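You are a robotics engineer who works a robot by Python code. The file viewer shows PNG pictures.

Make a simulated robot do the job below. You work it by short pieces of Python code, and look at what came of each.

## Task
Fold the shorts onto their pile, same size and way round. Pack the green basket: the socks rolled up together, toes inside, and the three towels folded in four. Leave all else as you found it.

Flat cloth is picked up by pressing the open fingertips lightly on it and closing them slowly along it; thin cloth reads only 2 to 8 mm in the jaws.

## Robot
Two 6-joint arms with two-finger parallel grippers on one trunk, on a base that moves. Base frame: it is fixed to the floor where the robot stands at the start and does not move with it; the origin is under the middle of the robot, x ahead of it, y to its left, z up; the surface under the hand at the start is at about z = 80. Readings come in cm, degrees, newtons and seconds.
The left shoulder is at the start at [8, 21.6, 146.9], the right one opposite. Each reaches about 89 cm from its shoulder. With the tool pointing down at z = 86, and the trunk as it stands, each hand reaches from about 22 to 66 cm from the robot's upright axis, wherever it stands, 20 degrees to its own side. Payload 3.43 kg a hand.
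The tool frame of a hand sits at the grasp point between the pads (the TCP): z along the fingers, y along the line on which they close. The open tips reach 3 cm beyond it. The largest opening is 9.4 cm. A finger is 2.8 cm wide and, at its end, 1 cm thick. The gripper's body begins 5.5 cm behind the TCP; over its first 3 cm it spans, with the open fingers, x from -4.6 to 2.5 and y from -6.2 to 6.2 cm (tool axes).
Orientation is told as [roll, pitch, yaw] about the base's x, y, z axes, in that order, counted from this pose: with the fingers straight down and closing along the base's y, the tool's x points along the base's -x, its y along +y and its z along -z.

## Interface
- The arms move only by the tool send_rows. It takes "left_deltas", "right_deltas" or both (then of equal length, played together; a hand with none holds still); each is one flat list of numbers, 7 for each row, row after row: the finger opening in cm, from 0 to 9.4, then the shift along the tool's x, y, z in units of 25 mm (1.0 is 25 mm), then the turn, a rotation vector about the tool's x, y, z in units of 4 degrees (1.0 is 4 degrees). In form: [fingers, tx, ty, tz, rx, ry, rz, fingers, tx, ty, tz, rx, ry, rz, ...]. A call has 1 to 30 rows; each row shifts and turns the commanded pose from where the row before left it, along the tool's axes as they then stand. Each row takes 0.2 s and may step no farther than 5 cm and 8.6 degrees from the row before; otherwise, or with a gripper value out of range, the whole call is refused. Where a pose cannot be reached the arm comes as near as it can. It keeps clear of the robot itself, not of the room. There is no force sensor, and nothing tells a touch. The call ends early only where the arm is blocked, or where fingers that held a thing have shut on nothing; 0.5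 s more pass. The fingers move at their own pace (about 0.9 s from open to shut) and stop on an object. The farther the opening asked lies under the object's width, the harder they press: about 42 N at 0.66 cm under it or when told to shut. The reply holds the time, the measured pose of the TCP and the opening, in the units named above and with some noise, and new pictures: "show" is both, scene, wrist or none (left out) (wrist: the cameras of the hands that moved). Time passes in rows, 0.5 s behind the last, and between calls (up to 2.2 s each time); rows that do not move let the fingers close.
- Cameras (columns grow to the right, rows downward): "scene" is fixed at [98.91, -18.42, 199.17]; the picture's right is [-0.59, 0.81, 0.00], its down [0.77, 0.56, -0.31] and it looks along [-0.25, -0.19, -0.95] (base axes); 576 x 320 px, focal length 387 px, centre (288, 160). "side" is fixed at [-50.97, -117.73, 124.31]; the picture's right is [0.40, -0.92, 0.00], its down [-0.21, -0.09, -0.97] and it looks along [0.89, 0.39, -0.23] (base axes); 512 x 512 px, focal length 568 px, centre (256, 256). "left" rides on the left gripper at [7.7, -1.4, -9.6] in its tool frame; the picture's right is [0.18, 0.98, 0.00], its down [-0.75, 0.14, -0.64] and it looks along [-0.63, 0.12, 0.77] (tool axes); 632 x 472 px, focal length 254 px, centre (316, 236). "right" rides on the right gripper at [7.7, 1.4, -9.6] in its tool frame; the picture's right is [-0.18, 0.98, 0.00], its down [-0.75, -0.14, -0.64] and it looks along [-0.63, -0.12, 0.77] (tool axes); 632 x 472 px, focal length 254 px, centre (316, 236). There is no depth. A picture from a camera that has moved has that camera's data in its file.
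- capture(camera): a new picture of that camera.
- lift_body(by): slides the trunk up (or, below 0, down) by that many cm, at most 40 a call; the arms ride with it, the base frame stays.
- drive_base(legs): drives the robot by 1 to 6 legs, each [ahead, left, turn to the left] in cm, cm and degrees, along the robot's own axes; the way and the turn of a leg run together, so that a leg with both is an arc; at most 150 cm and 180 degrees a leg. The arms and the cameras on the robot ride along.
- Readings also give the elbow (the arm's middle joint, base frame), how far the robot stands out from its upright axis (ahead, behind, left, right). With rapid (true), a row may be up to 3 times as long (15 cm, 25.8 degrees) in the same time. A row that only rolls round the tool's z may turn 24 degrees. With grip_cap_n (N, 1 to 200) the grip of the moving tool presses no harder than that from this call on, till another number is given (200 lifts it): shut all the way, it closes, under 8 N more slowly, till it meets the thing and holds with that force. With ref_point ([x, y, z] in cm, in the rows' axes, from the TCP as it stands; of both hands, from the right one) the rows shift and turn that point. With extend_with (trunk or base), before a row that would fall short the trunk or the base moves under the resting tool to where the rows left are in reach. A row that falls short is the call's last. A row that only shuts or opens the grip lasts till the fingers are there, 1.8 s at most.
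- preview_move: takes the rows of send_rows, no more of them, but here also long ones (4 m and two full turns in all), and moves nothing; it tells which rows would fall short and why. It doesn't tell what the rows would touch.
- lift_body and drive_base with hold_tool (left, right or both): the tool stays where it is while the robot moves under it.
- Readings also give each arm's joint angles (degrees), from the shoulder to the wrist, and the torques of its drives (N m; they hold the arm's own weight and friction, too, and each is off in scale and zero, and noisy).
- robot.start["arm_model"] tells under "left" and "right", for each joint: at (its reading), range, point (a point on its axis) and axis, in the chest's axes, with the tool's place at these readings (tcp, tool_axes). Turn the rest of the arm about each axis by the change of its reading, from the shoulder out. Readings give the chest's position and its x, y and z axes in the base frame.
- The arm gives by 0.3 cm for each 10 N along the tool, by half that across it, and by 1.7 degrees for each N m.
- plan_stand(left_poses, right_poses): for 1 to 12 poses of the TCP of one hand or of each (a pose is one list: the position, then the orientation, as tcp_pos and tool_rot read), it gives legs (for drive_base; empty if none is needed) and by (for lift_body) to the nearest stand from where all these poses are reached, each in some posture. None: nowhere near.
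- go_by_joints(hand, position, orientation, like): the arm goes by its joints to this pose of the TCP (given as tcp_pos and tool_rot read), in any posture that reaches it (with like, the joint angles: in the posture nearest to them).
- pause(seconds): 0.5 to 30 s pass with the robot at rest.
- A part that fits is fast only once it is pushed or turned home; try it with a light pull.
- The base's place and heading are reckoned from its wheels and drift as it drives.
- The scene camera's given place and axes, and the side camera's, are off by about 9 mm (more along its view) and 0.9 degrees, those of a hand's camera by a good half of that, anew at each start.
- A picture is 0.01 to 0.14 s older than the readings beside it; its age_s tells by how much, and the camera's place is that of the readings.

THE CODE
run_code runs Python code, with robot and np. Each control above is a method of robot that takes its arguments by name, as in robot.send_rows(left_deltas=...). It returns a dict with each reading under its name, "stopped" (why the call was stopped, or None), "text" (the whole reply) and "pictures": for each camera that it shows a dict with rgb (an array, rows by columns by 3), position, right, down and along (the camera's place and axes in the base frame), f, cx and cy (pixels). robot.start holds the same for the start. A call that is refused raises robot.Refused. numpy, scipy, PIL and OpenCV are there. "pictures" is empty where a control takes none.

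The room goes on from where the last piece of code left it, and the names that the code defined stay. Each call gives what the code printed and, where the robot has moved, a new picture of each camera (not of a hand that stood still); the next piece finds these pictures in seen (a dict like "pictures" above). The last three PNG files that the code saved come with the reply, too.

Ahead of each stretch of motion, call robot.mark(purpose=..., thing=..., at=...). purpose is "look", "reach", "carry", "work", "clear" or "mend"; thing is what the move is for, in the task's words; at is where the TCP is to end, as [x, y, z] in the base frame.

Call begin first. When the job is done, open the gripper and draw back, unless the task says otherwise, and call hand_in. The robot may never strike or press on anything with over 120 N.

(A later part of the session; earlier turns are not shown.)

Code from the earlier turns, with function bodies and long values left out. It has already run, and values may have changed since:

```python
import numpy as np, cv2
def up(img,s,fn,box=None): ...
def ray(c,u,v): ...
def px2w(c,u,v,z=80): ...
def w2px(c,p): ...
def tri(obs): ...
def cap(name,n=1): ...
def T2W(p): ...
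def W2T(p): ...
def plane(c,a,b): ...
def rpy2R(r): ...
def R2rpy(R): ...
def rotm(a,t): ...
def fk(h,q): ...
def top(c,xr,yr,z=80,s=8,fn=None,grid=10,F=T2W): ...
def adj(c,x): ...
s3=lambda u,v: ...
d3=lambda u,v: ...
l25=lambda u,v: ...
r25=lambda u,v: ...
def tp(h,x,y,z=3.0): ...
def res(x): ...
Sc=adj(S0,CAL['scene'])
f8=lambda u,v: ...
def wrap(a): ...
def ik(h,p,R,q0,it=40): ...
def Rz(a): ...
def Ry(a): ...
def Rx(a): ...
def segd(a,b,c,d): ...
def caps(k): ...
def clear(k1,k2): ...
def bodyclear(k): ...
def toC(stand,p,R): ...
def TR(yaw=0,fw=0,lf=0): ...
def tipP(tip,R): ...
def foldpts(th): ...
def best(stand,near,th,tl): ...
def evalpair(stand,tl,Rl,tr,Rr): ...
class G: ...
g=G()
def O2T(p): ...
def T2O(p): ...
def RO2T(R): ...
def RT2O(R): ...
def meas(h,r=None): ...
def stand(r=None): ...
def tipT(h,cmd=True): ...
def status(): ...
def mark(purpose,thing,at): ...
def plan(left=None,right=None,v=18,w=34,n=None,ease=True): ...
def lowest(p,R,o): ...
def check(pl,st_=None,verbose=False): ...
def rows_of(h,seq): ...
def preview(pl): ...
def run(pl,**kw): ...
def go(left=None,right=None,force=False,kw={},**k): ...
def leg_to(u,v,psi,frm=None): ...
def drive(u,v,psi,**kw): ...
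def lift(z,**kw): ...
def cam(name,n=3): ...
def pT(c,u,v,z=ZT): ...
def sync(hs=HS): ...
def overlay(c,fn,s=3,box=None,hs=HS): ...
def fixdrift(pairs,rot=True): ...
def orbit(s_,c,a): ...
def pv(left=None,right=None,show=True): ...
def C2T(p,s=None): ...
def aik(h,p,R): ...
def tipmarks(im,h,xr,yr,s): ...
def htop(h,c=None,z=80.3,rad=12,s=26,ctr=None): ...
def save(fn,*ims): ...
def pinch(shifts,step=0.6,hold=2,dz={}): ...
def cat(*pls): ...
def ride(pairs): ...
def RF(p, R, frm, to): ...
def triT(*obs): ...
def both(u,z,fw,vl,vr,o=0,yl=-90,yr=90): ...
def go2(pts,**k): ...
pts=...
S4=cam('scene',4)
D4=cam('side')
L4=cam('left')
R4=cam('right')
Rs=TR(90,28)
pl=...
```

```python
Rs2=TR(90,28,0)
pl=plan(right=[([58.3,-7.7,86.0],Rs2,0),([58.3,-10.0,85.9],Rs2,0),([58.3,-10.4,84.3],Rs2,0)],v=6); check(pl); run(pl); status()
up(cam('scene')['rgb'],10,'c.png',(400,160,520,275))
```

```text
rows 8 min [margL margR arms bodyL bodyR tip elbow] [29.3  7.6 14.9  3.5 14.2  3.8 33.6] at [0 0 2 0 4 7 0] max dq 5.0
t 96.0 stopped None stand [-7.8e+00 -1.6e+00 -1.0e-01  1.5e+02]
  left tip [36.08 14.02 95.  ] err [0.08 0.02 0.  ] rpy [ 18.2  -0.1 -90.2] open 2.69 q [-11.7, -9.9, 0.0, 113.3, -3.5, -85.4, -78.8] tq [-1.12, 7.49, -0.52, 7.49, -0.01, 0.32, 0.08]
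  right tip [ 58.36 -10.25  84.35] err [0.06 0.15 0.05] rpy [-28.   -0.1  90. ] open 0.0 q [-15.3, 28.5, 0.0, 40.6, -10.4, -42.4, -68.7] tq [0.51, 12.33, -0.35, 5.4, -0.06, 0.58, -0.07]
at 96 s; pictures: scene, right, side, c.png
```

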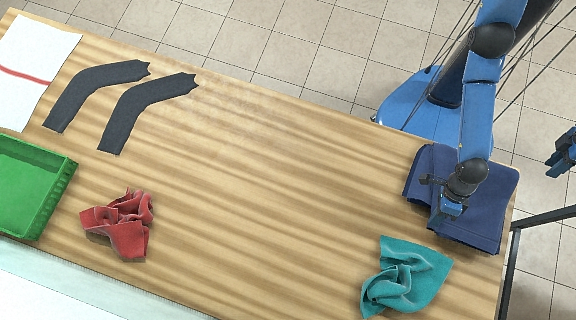

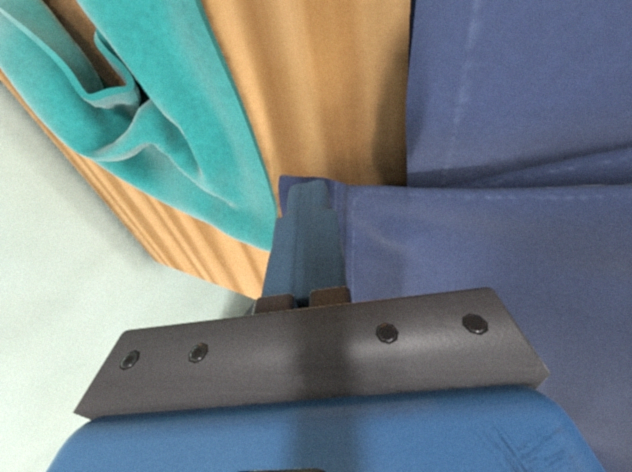

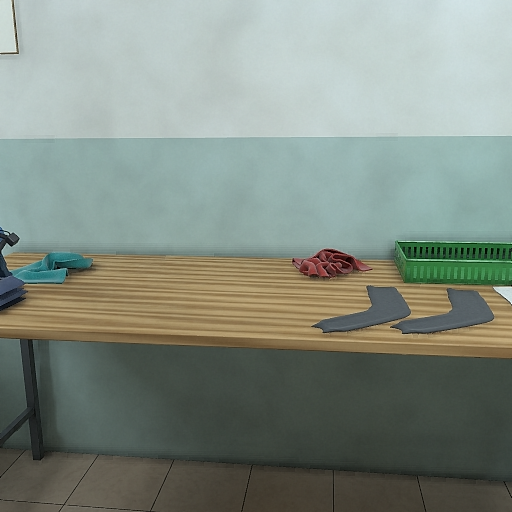

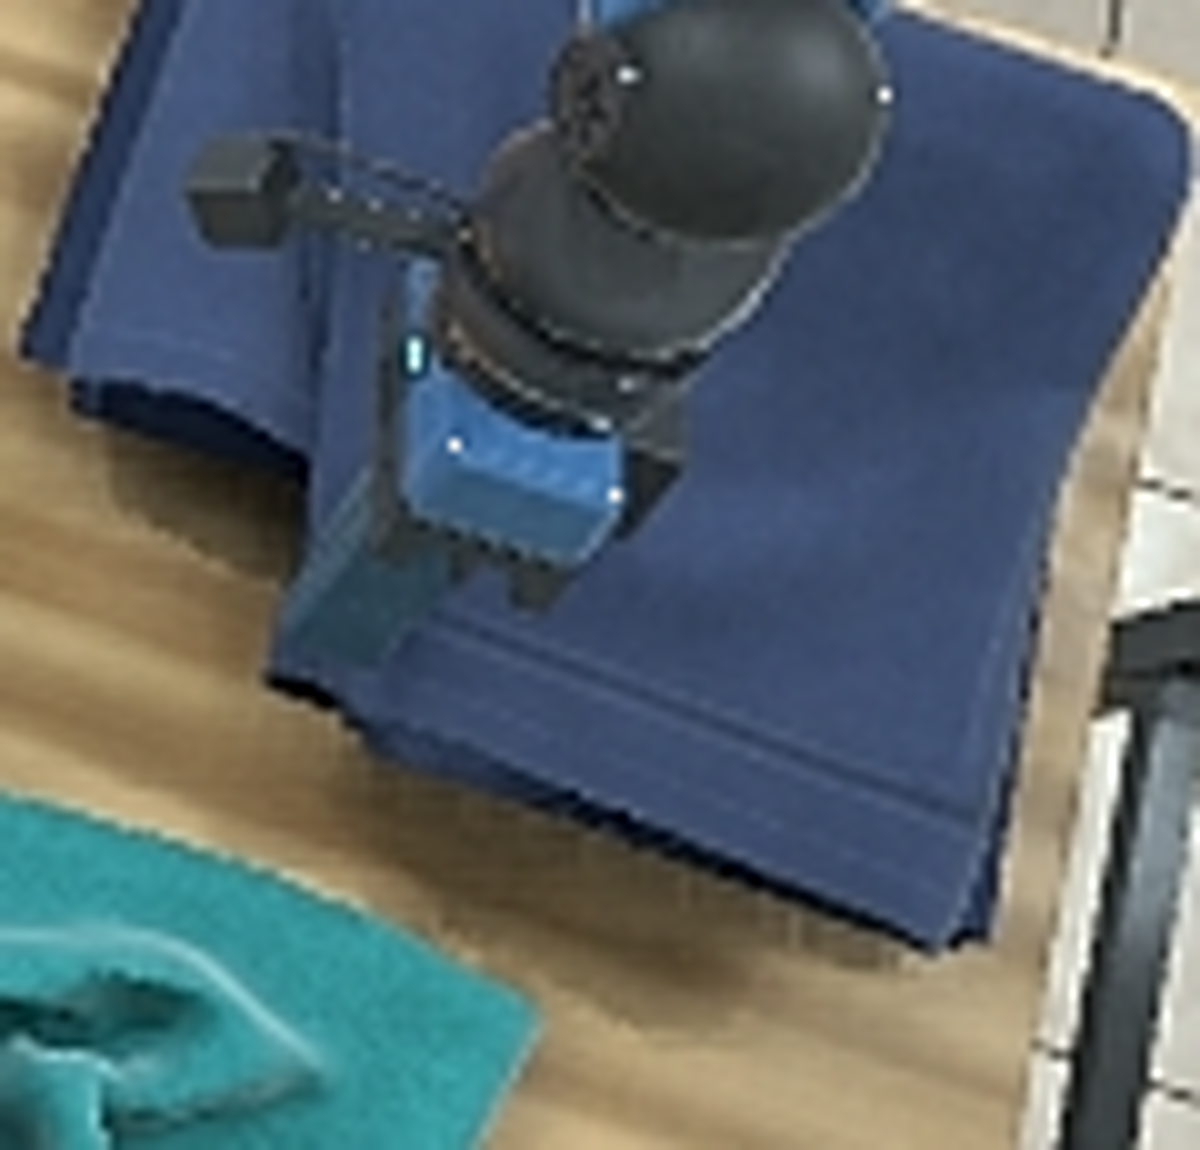

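```python
pl=plan(right=[([58.3,-10.2,84.0],Rs2,0),([58.3,-8.9,84.0],Rs2,0),([58.2,-8.8,86],Rs2,0)],v=4); check(pl); run(pl)
mark('clear','shorts',[58,-20,100])
pl=plan(left=[([40,15,97],TR(-50,10),3),([44,18,98],TR(0,5),4)],right=[([58,-13,94],TR(55,22),3),([58,-20,99],TR(15,15),4)],v=15); check(pl); run(pl); status()
S4=cam('scene',4);R4=cam('right')
save('a.png',top(S4,(28,72),(-26,16),z=83.5,s=18,grid=5),top(R4,(55,99),(-34,8),z=81,s=18,grid=5))
```

```text
rows 7 min [margL margR arms bodyL bodyR tip elbow] [29.3  7.7 15.8  3.4 14.   3.5 33.6] at [0 2 5 0 6 1 0] max dq 4.0
rows 16 min [margL margR arms bodyL bodyR tip elbow] [12.  16.4 16.1  3.5 13.5  6.  33.5] at [15  0  0  0  3  0  2] max dq 6.0
t 101.7 stopped None stand [-7.8e+00 -1.5e+00 -1.0e-01  1.5e+02]
  left tip [44.02 18.02 98.01] err [0.02 0.02 0.01] rpy [-0.2 -4.9  0.1] open 3.99 q [-2.6, 11.0, 0.0, 97.1, 0.0, -103.2, 2.7] tq [-1.56, 13.47, -0.87, 7.4, 0.04, -0.03, 0.09]
  right tip [ 58.03 -19.91  99.03] err [0.03 0.09 0.03] rpy [ -3.9 -14.6  15.7] open 3.9 q [-3.5, 27.4, 0.0, 73.3, -0.8, -85.6, -11.7] tq [0.03, 12.7, -0.22, 5.78, -0.05, 0.43, -0.04]
at 102 s; pictures: scene, right, left, side, a.png
```

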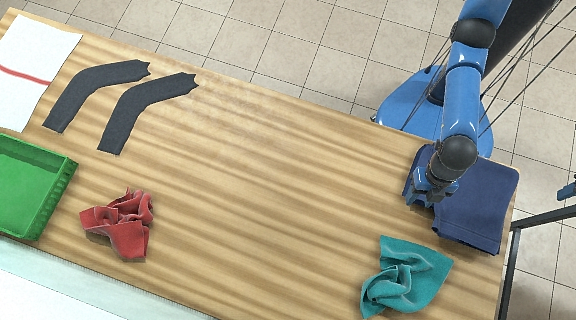

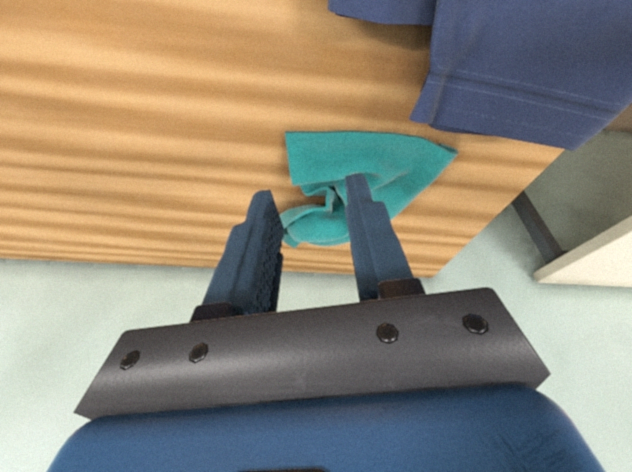

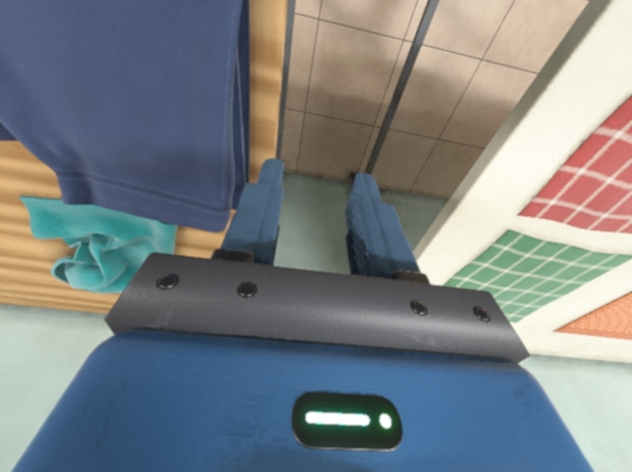

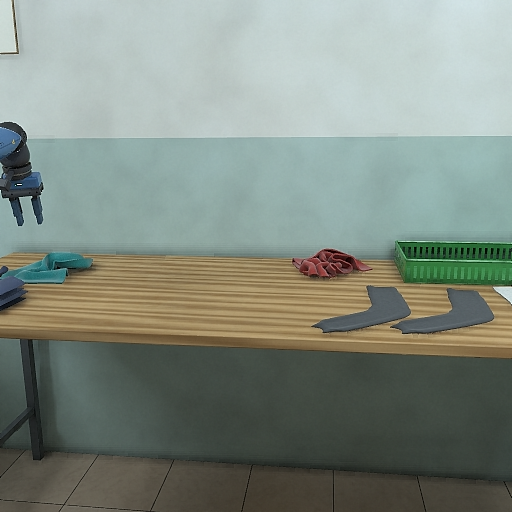

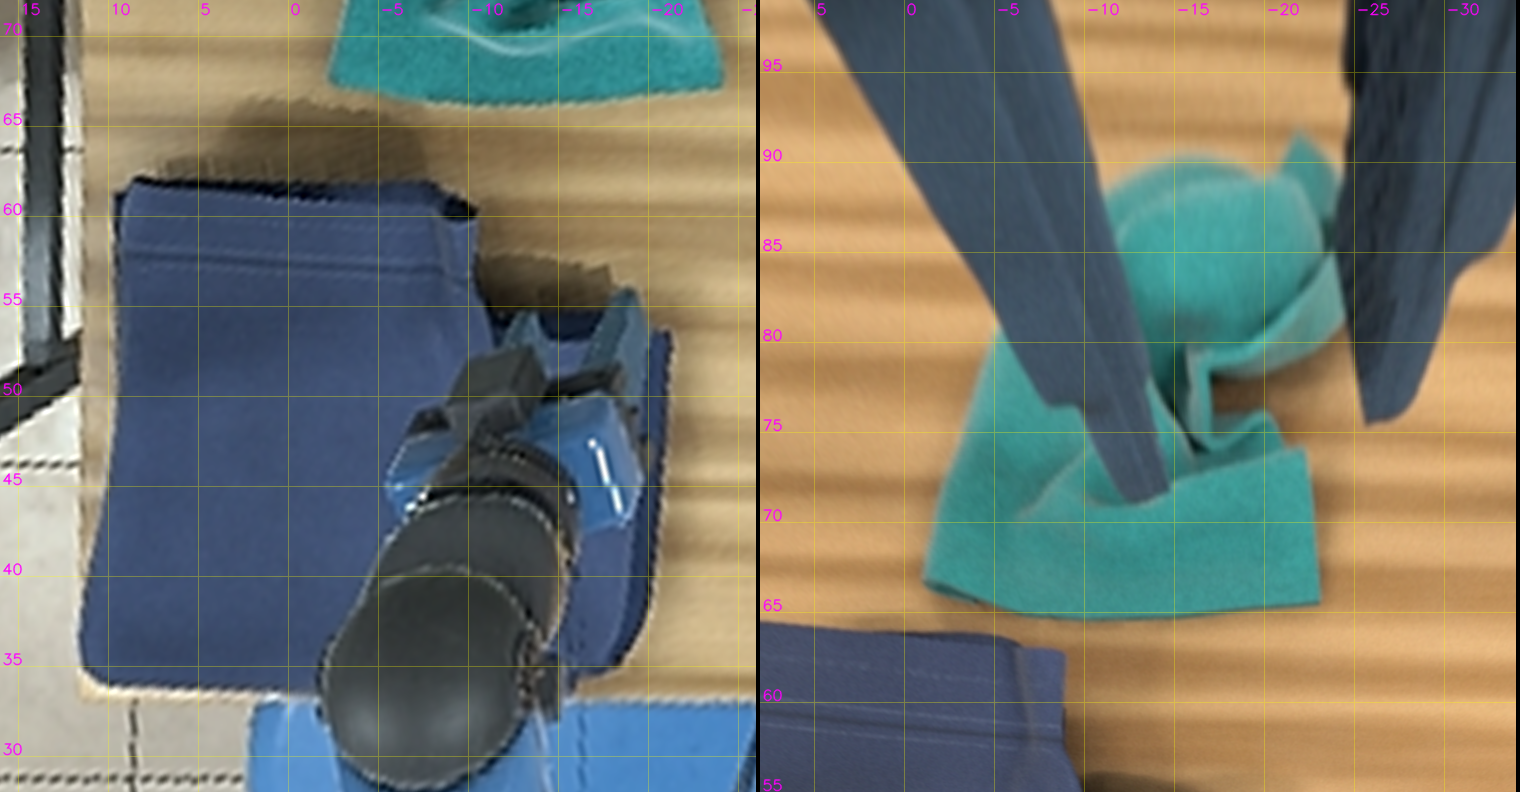

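```python
mark('reach','socks',[63,-134.6,84])
drive(9,-119,0)
S5=cam('scene',4);L5=cam('left');R5=cam('right')
save('a.png',top(S5,(28,72),(-26,16),z=83.5,s=18,grid=5))
save('b.png',top(R5,(55,110),(-180,-105),z=80,s=12,grid=5),top(L5,(55,110),(-130,-75),z=80,s=12,grid=5))
```

```text
t 107.7 stopped None stand [   9.2 -119.9   -0.9  150. ]
  left tip [  61.18 -100.99   97.98] err [0. 0. 0.] rpy [-0.1 -4.8 -0.8] open 3.99 q [-2.6, 10.8, 0.0, 97.3, -0.1, -103.2, 2.6] tq [-0.73, 13.54, -0.82, 7.43, 0.02, 0.08, 0.11]
  right tip [  74.69 -139.14   98.96] err [0. 0. 0.] rpy [ -3.8 -14.6  14.8] open 3.9 q [-3.5, 27.4, 0.0, 73.3, -0.8, -85.6, -11.7] tq [-0.23, 13.05, -0.24, 5.89, 0.01, 0.43, -0.04]
at 108 s; pictures: scene, right, left, side, a.png, b.png
```

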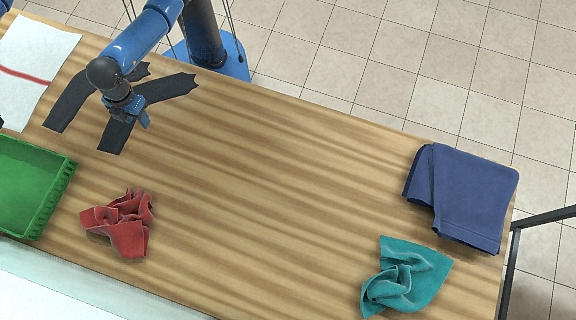

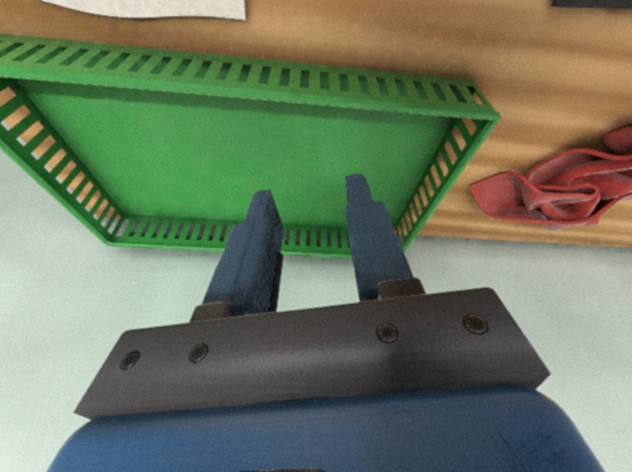

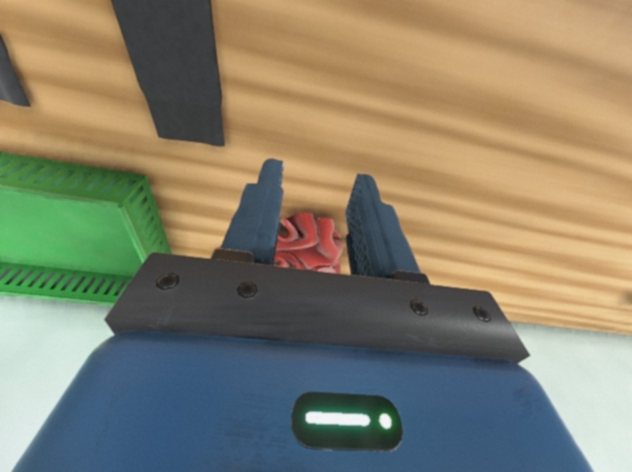

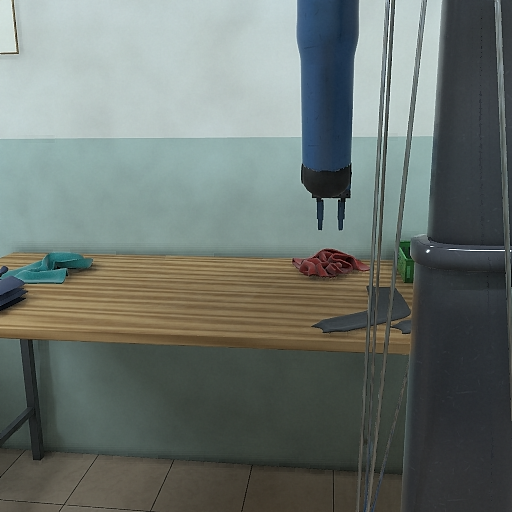

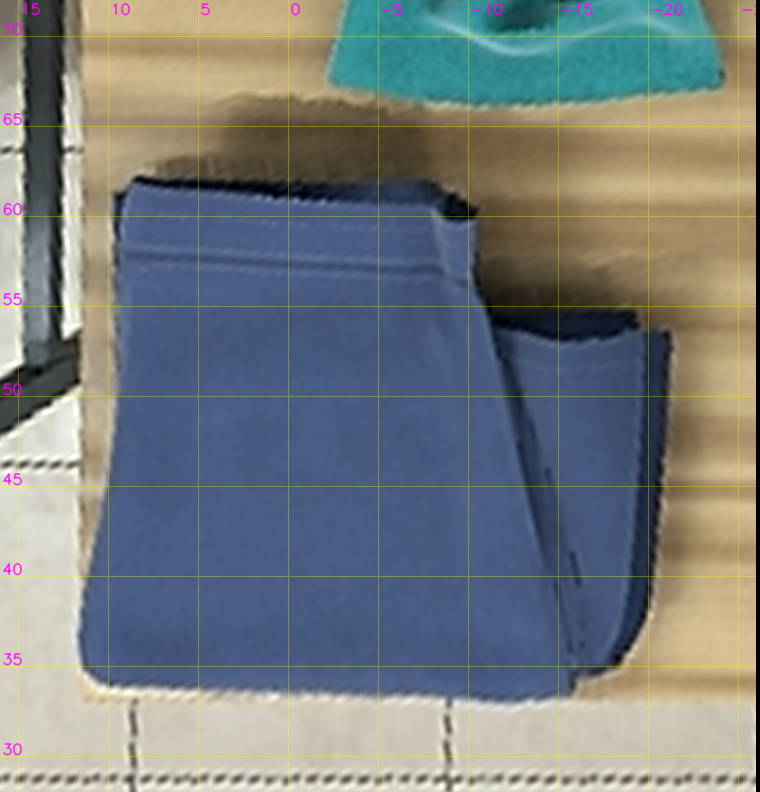

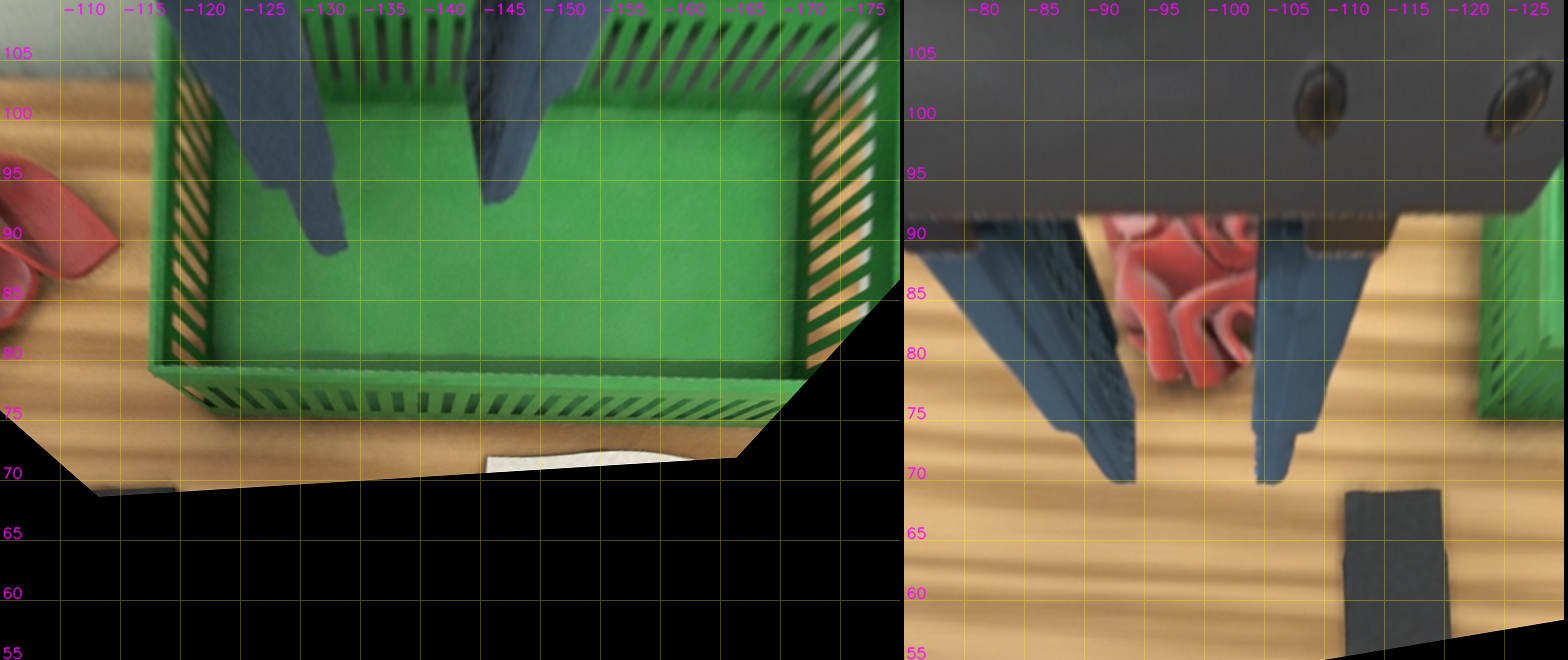

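```python
prs=[(pT(L5,223,146,80.4),pT(Sc,357/3*1,465/3,80.4)),(pT(L5,159,137,80.4),pT(Sc,291/3,447/3,80.4))]
for a,b in prs: print(a,b)
# scene picture is mirrored against the hand picture's order: match by position
ref={'c1':pT(Sc,357/3,465/3,80.4),'c2':pT(Sc,291/3,447/3,80.4),'c3':pT(Sc,186/3,400/3,80.4),'w1':pT(Sc,64/3,397/3,80.2),'b1':pT(Sc,200/3,472/3,86.6),'b2':pT(Sc,72/3,716/3,86.6)}
print(ref); print('rim',pT(R5,499,116,86.6),pT(R5,404,252,86.6),pT(R5,106,243,86.6))
fixdrift([(pT(L5,223,146,80.4),ref['c1']),(pT(L5,159,137,80.4),ref['c2']),(pT(L5,30,106,80.4),ref['c3']),(pT(R5,245,19,80.2),ref['w1']),(pT(R5,499,116,86.6),ref['b1'])])
print(stand())
top(Sc,(28,78),(-148,-88),z=80.4,s=20,fn='t1.png',grid=5);
```

```text
[  68.78805193 -111.80064208   80.4       ] [  69.73888937 -109.86868136   80.4       ]
[  68.97419826 -119.40887173   80.4       ] [  70.24215985 -117.50096057   80.4       ]
{'c1': array([  69.73888937, -109.86868136,   80.4       ]), 'c2': array([  70.24215985, -117.50096057,   80.4       ]), 'c3': array([  69.15606767, -130.85682158,   80.4       ]), 'w1': array([  73.21024521, -143.73946943,   80.2       ]), 'b1': array([  76.68683802, -121.18281348,   86.6       ]), 'b2': array([ 102.32265108, -120.60421788,   86.6       ])}
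rim [  75.56242285 -122.66840743   86.6       ] [  98.98373814 -123.1272159    86.6       ] [ 100.0901635  -171.37697569   86.6       ]
drift [0.98 2.1  0.56] shift [1.22 1.85] 0.29 resid [[0.2, -0.09], [-0.08, -0.06], [-0.15, -0.25], [-0.05, 0.01], [0.08, 0.39]]
(np.float64(10.342435814761716), np.float64(-118.31926000704264), np.float64(-0.6475435937754418), np.float64(149.95))
at 108 s; pictures: t1.png
```

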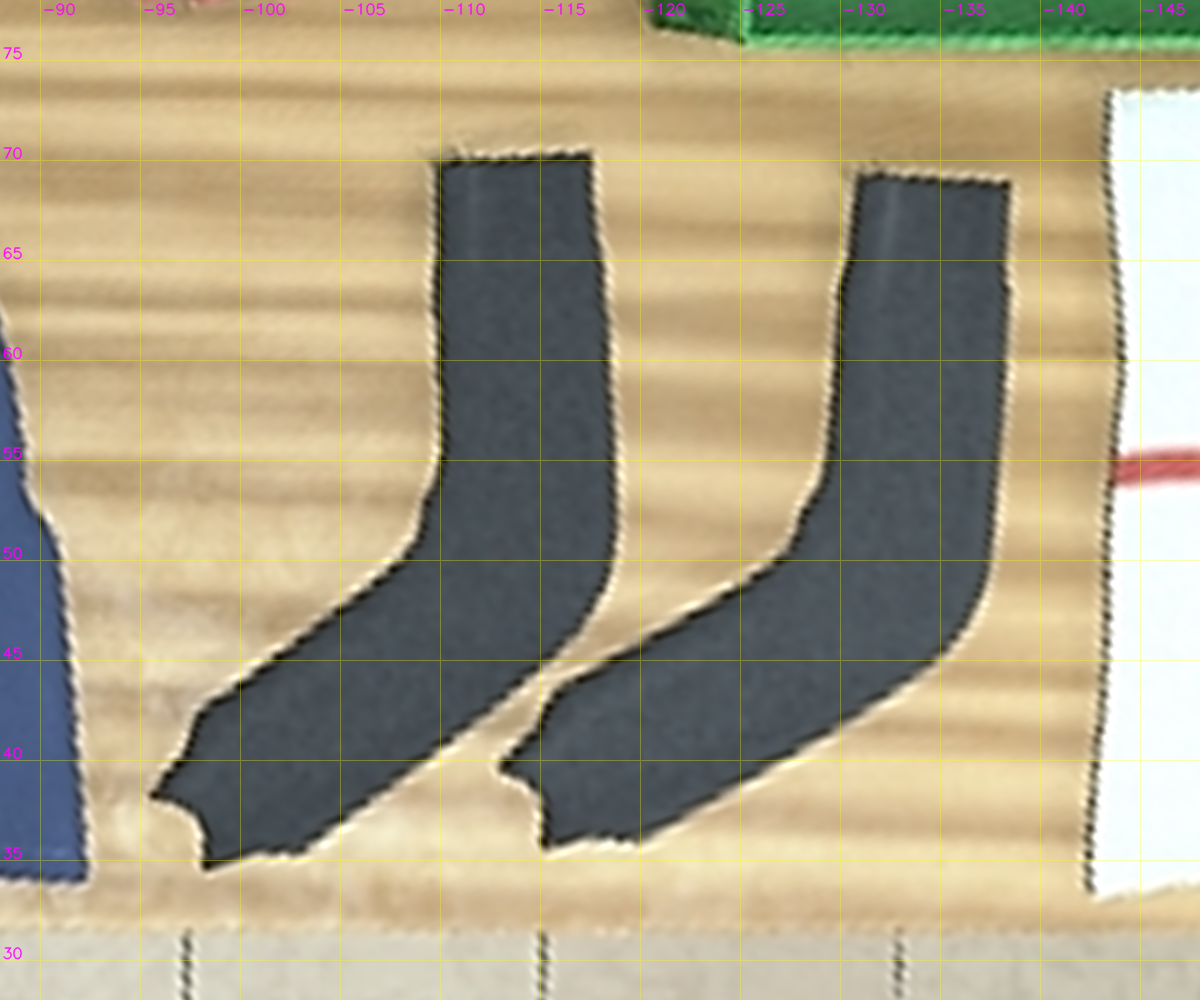

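```python
lift(144)
gl=np.array([40.3,-119.4]); gr=np.array([63,-134.2])
pl=plan(left=[([48,-113,90],TR(-35,4),4),([*gl,83.5],TR(-62),4)],right=[([68,-136,90],TR(6,8),4),([*gr,83.5],TR(-4),4)],v=18); check(pl); preview(pl); run(pl); status()
L5=cam('left');R5=cam('right')
save('a.png',htop('left',L5,rad=13,s=24,z=80.5),htop('right',R5,rad=13,s=24,z=80.5))
```

```text
t 109.0 stopped None stand [  10.3 -118.1   -0.6  144. ]
  left tip [ 62.27 -99.07  92.1 ] err [0. 0. 0.] rpy [-0.2 -4.9 -0.5] open 3.99 q [-2.6, 10.9, 0.0, 97.3, 0.0, -103.3, 2.7] tq [-1.2, 12.89, -1.29, 7.79, 0.01, 0.19, 0.08]
  right tip [  76.   -137.08   93.08] err [0. 0. 0.] rpy [ -3.9 -14.7  15.1] open 3.9 q [-3.6, 27.4, 0.0, 73.3, -0.8, -85.6, -11.7] tq [0.33, 12.77, -0.2, 5.52, -0.01, 0.54, 0.0]
rows 12 min [margL margR arms bodyL bodyR tip elbow] [10.1 21.5  7.6  4.  11.3  3.5 27.6] at [ 3  7 11 11 11 11  7] max dq 5.0
every row is in reach
t 111.8 stopped None stand [  10.3 -118.1   -0.6  144. ]
  left tip [  40.23 -119.39   83.45] err [-0.07  0.01 -0.05] rpy [  0.1   0.1 -61.8] open 3.99 q [-45.8, -6.5, 0.0, 102.1, -0.1, -95.7, -15.4] tq [-1.22, 7.75, -1.04, 7.29, 0.04, 0.05, 0.14]
  right tip [  62.95 -134.19   83.52] err [-0.05  0.01  0.02] rpy [-0.1 -0.1 -4. ] open 3.9 q [-7.7, 15.7, 0.0, 75.4, -0.1, -91.1, 11.1] tq [0.67, 10.05, -0.21, 5.8, 0.05, -0.05, -0.06]
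at 112 s; pictures: scene, right, left, side, a.png
```

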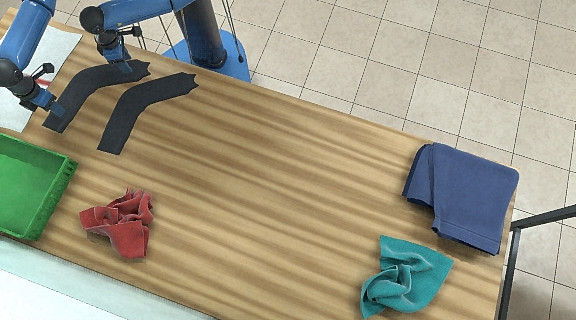

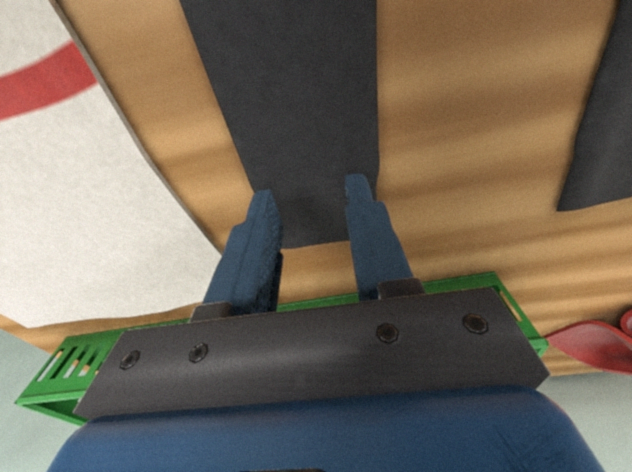

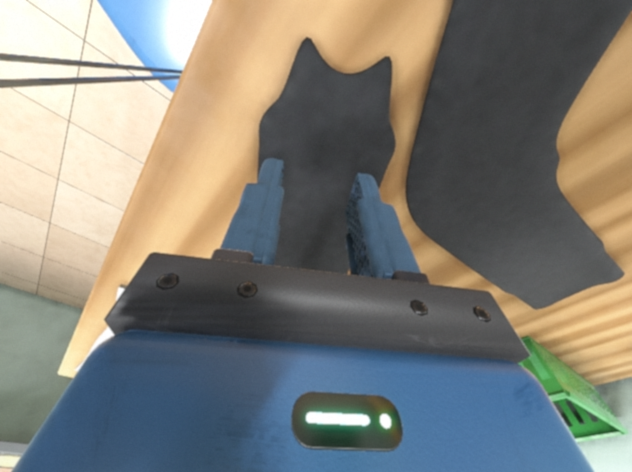

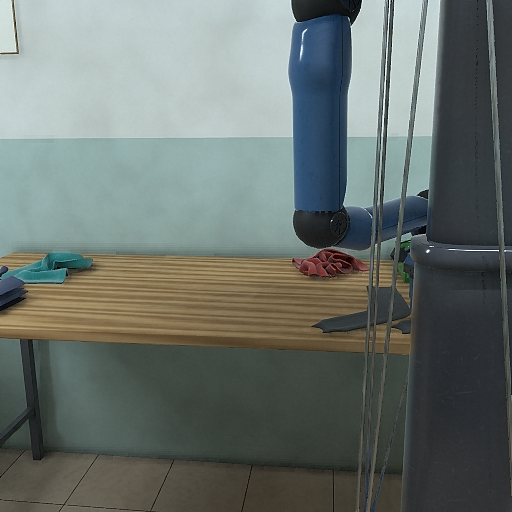

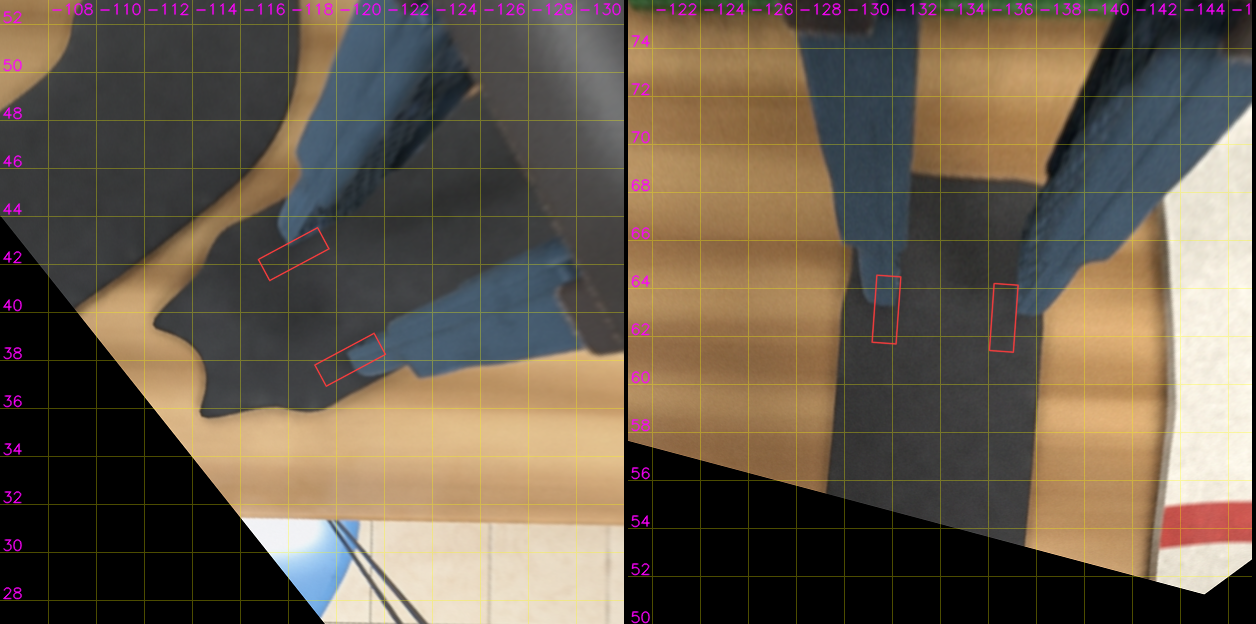

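```python
def pinch(shifts,step=0.6,hold=1):
    N=int(np.ceil(max(g.grip[h] for h in shifts)/step)); pl={}
    for h,sh in shifts.items():
        p,R=tipT(h); o=g.grip[h]; sh=np.array(sh,float)+[0,0,-0.01]
        pl[h]=[(p+sh*(i+1)/N,R,o*(1-(i+1)/N)) for i in range(N)]+[(p+sh,R,0)]*hold
    return pl
go(left=[([40.2,-119.0,79.98],None,4)],right=[([63,-134.0,79.98],None,4)],n=5); status()
run(pinch({'left':[0,0,0],'right':[0,0,0]})); status()
```

```text
rows 5 min [margL margR arms bodyL bodyR tip elbow] [15.5 24.8  7.6  4.  11.4 -0.  27.6] at [0 0 0 0 0 4 0] max dq 3.0
t 113.1 stopped None stand [  10.1 -118.    -0.6  144. ]
  left tip [  40.11 -119.01   80.25] err [-0.09 -0.01  0.27] rpy [  0.2   0.  -61.8] open 3.99 q [-45.4, -6.7, 0.0, 96.4, -0.2, -89.7, -15.7] tq [-1.27, 5.9, -1.26, 4.79, 0.27, 0.01, 0.04]
  right tip [  62.9  -134.03   80.27] err [-0.1  -0.03  0.29] rpy [-0.1 -0.3 -4. ] open 3.9 q [-7.9, 16.8, 0.0, 67.8, -0.1, -84.4, 11.3] tq [-0.02, 8.97, -0.13, 3.85, 0.08, -0.04, -0.04]
t 120.3 stopped None stand [  10.1 -118.    -0.6  144. ]
  left tip [  40.16 -119.01   80.25] err [-0.04 -0.01  0.28] rpy [  0.1   0.  -61.7] open 0.32 q [-45.3, -6.7, 0.0, 96.4, -0.1, -89.8, -15.8] tq [-1.35, 5.57, -0.76, 5.38, 0.17, 0.17, 0.25]
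  right tip [  62.95 -133.97   80.27] err [-0.05  0.03  0.3 ] rpy [-0.3  0.  -4. ] open 0.54 q [-8.1, 17.0, 0.0, 67.5, -0.3, -84.7, 11.4] tq [0.02, 8.99, -0.19, 4.34, 0.07, 0.05, -0.03]
at 120 s; pictures: scene, right, left, side
```

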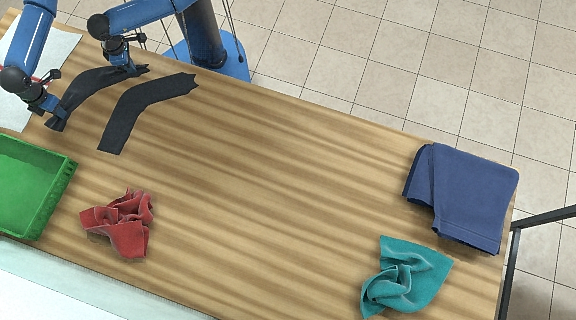

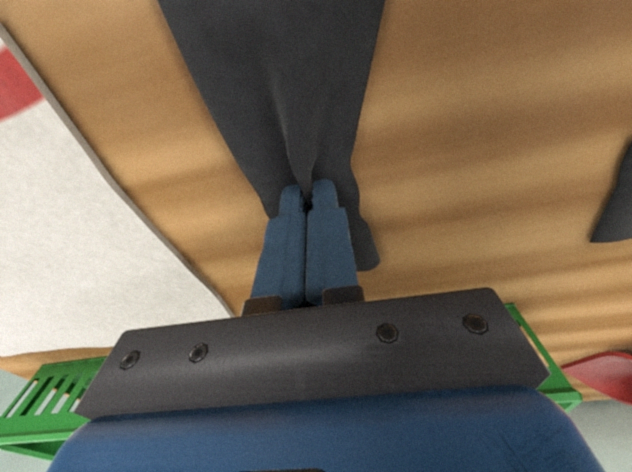

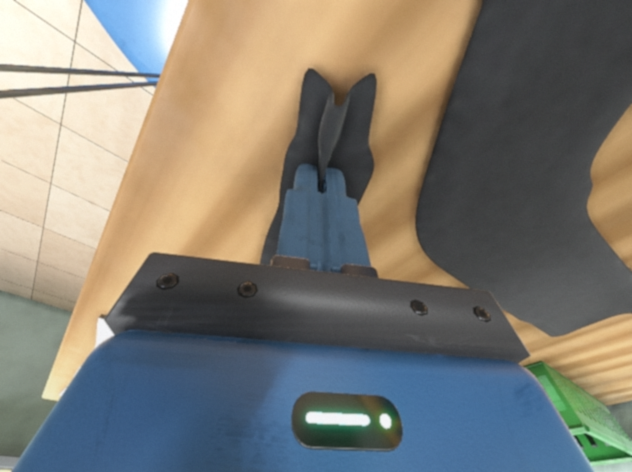

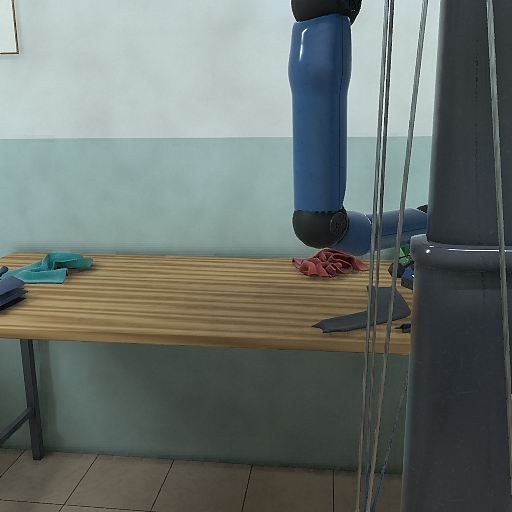

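```python
mark('carry','socks',[64.1,-113.7,84])
pl=plan(left=[([40.0,-117.5,86],TR(-61,3,-3),0),([39.6,-108.5,90.5],TR(-55.3,8,-6),0)],right=[([63.1,-132.3,86],TR(-3),0),([64.0,-120.7,90.5],TR(2.7),0)],v=12); check(pl); preview(pl); run(pl); status()
S5=cam('scene');L5=cam('left');R5=cam('right')
up(S5['rgb'],7,'a.png',(30,0,230,180)); up(cam('side')['rgb'],7,'b.png',(290,220,440,350))
```

```text
rows 10 min [margL margR arms bodyL bodyR tip elbow] [16.2 14.5  8.4  2.7 11.2  0.9 27.6] at [0 7 0 9 4 0 0] max dq 6.0
every row is in reach
t 122.7 stopped None stand [  10.3 -118.1   -0.6  144. ]
  left tip [  39.56 -108.46   90.43] err [-0.04  0.04 -0.07] rpy [  3.2  -9.5 -55.6] open 0.32 q [-27.2, -24.4, 0.0, 128.5, 1.6, -94.2, -27.2] tq [-0.45, 1.83, -0.98, 7.68, 0.15, -0.01, 0.15]
  right tip [  63.95 -120.69   90.51] err [-0.05  0.01  0.01] rpy [0.1 0.2 2.7] open 0.35 q [-23.1, 23.5, 0.0, 76.3, 0.2, -100.0, 19.8] tq [0.43, 11.79, -0.32, 5.9, 0.05, 0.12, -0.09]
at 124 s; pictures: scene, right, left, side, a.png, b.png
```

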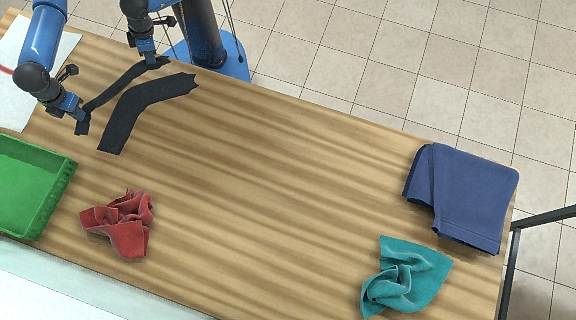

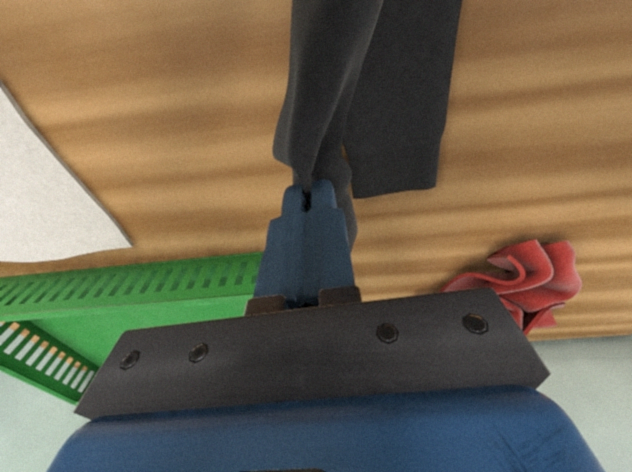

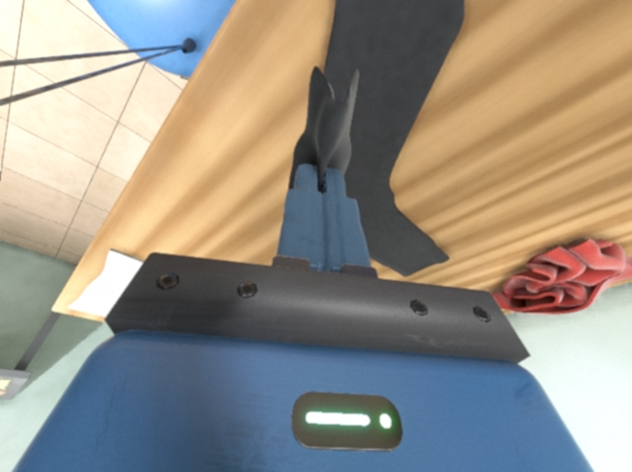

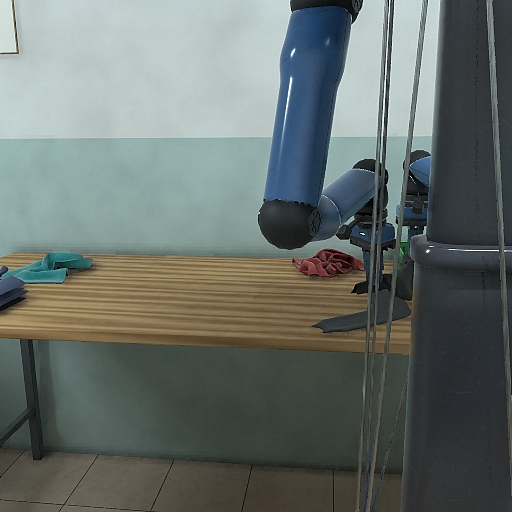

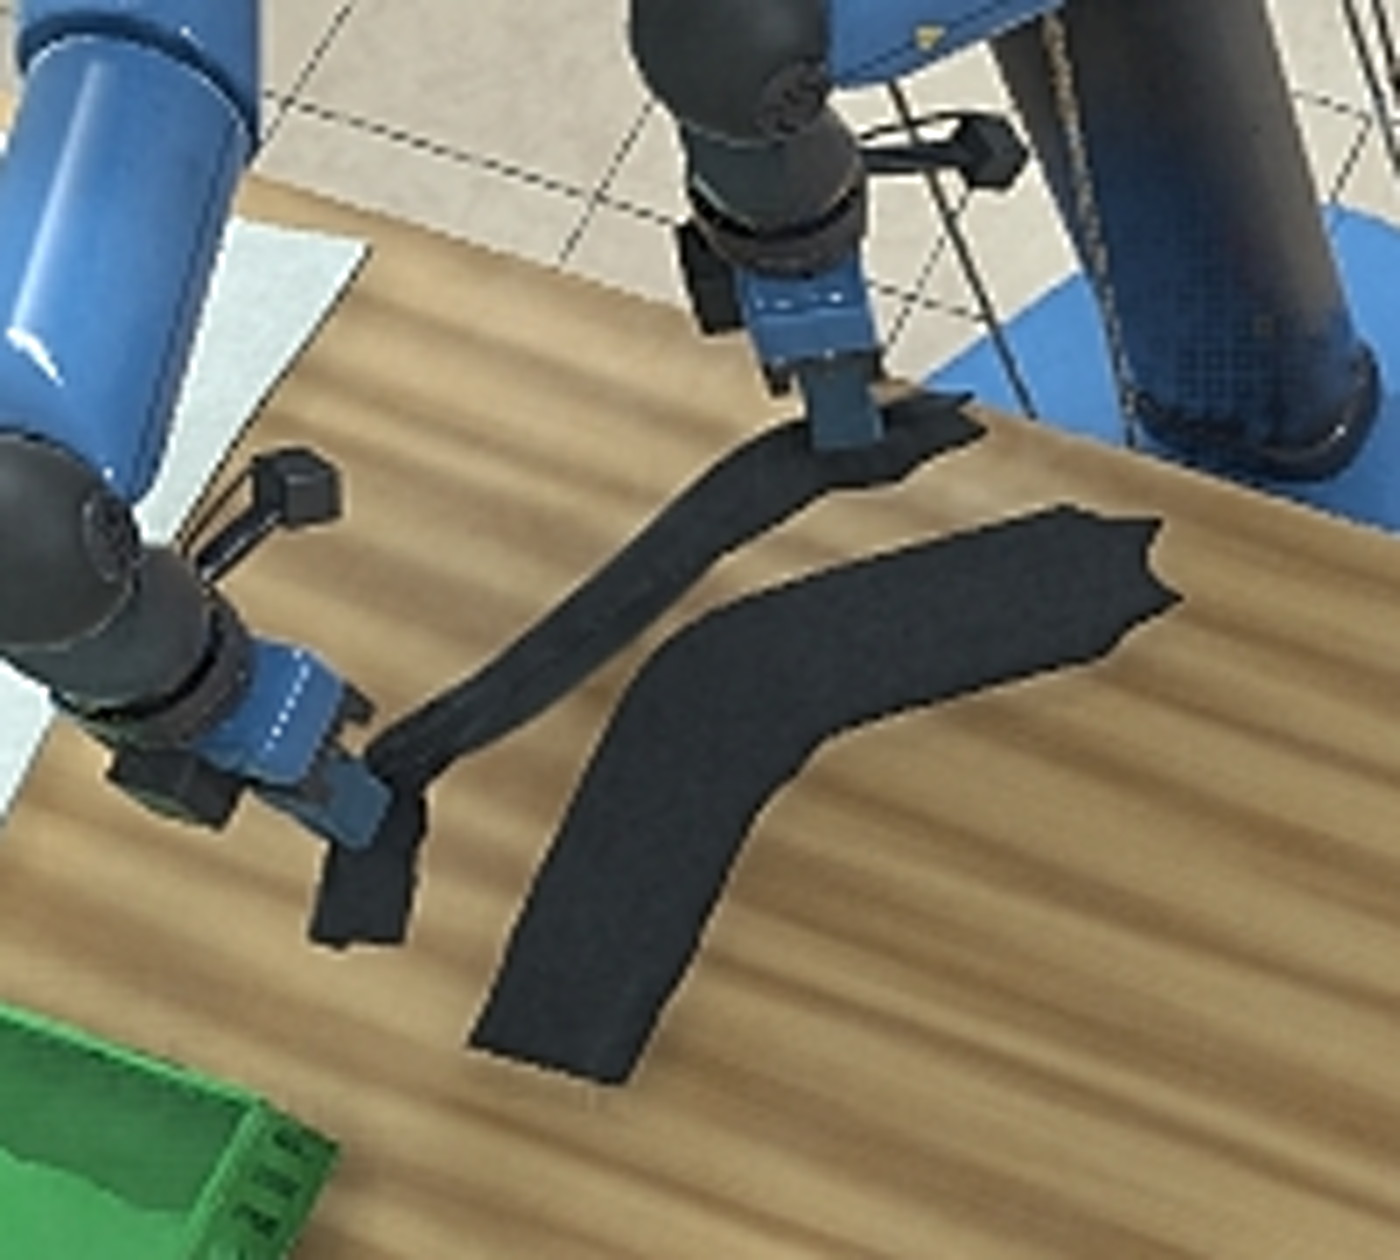

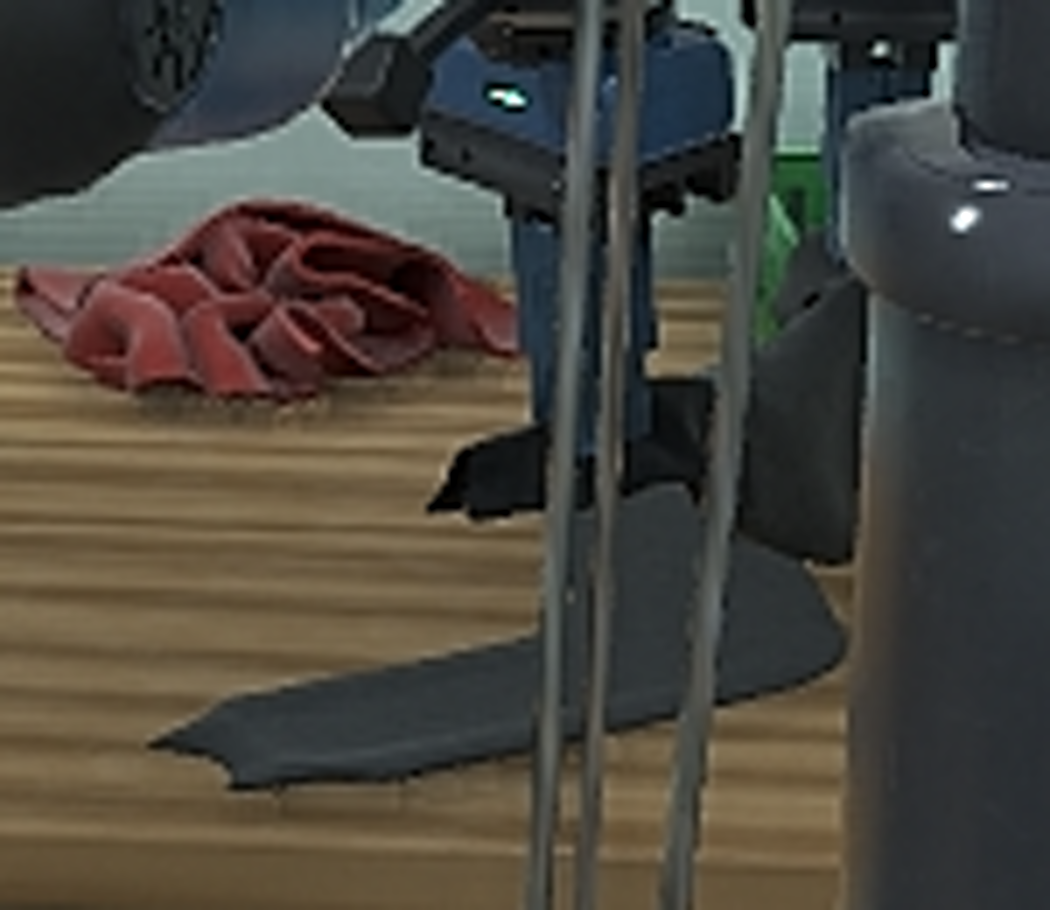

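```python
D5=cam('side')
for u in (46,48,50,52,54):
    d=W2T(ray(D5,408.6,300.7)); c=W2T(D5['position']); p=c+d*(u-c[0])/d[0]; print(p.round(1),(w2px(S5,T2W(p))-[30,0])*7)
```

```text
[  46.  -117.6   84.2] [670.28829662 560.49813725]
[  48.  -117.9   83.6] [650.93422588 600.66599713]
[  50.  -118.2   82.9] [631.59515349 640.80272911]
[  52.  -118.5   82.3] [612.27106202 680.90836937]
[  54.  -118.8   81.7] [592.96193406 720.98295401]
at 124 s; pictures: none, as the robot has not moved
```

```python
pl=plan(left=[([39.6,-107.2,88],TR(-55.3,6,-4),0),([39.6,-104.2,84.5],TR(-55.3,3,-2),0),([39.6,-101.3,81.1],TR(-55.3),0)],
        right=[([64,-119.5,88],TR(2.7),0),([64.05,-116.5,84.5],TR(2.7,3),0),([64.1,-113.6,81.2],TR(2.7,6),0)],v=9); check(pl); preview(pl); run(pl); status()
S5=cam('scene');L5=cam('left');R5=cam('right')
top(S5,(28,78),(-135,-85),z=80.8,s=18,fn='t1.png',grid=5);
```

```text
rows 9 min [margL margR arms bodyL bodyR tip elbow] [19.5 16.3 12.2  2.3 11.   1.  29. ] at [0 0 8 8 5 8 8] max dq 4.0
every row is in reach
t 126.0 stopped None stand [  10.3 -118.1   -0.6  144. ]
  left tip [  39.57 -101.28   81.06] err [-0.03  0.02 -0.04] rpy [  0.2   0.  -55.4] open 0.31 q [-12.1, -22.0, 0.0, 110.7, -0.1, -88.6, -42.7] tq [-1.57, 3.07, -0.31, 7.4, -0.02, -0.21, 0.21]
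  right tip [  64.05 -113.64   81.21] err [-0.05 -0.04  0.01] rpy [-0.3 -5.8  2.6] open 0.35 q [-31.5, 27.8, 0.0, 52.4, -3.1, -75.3, 29.0] tq [0.63, 12.47, -0.13, 5.55, 0.0, 0.06, -0.11]
at 128 s; pictures: scene, right, left, side, t1.png
```

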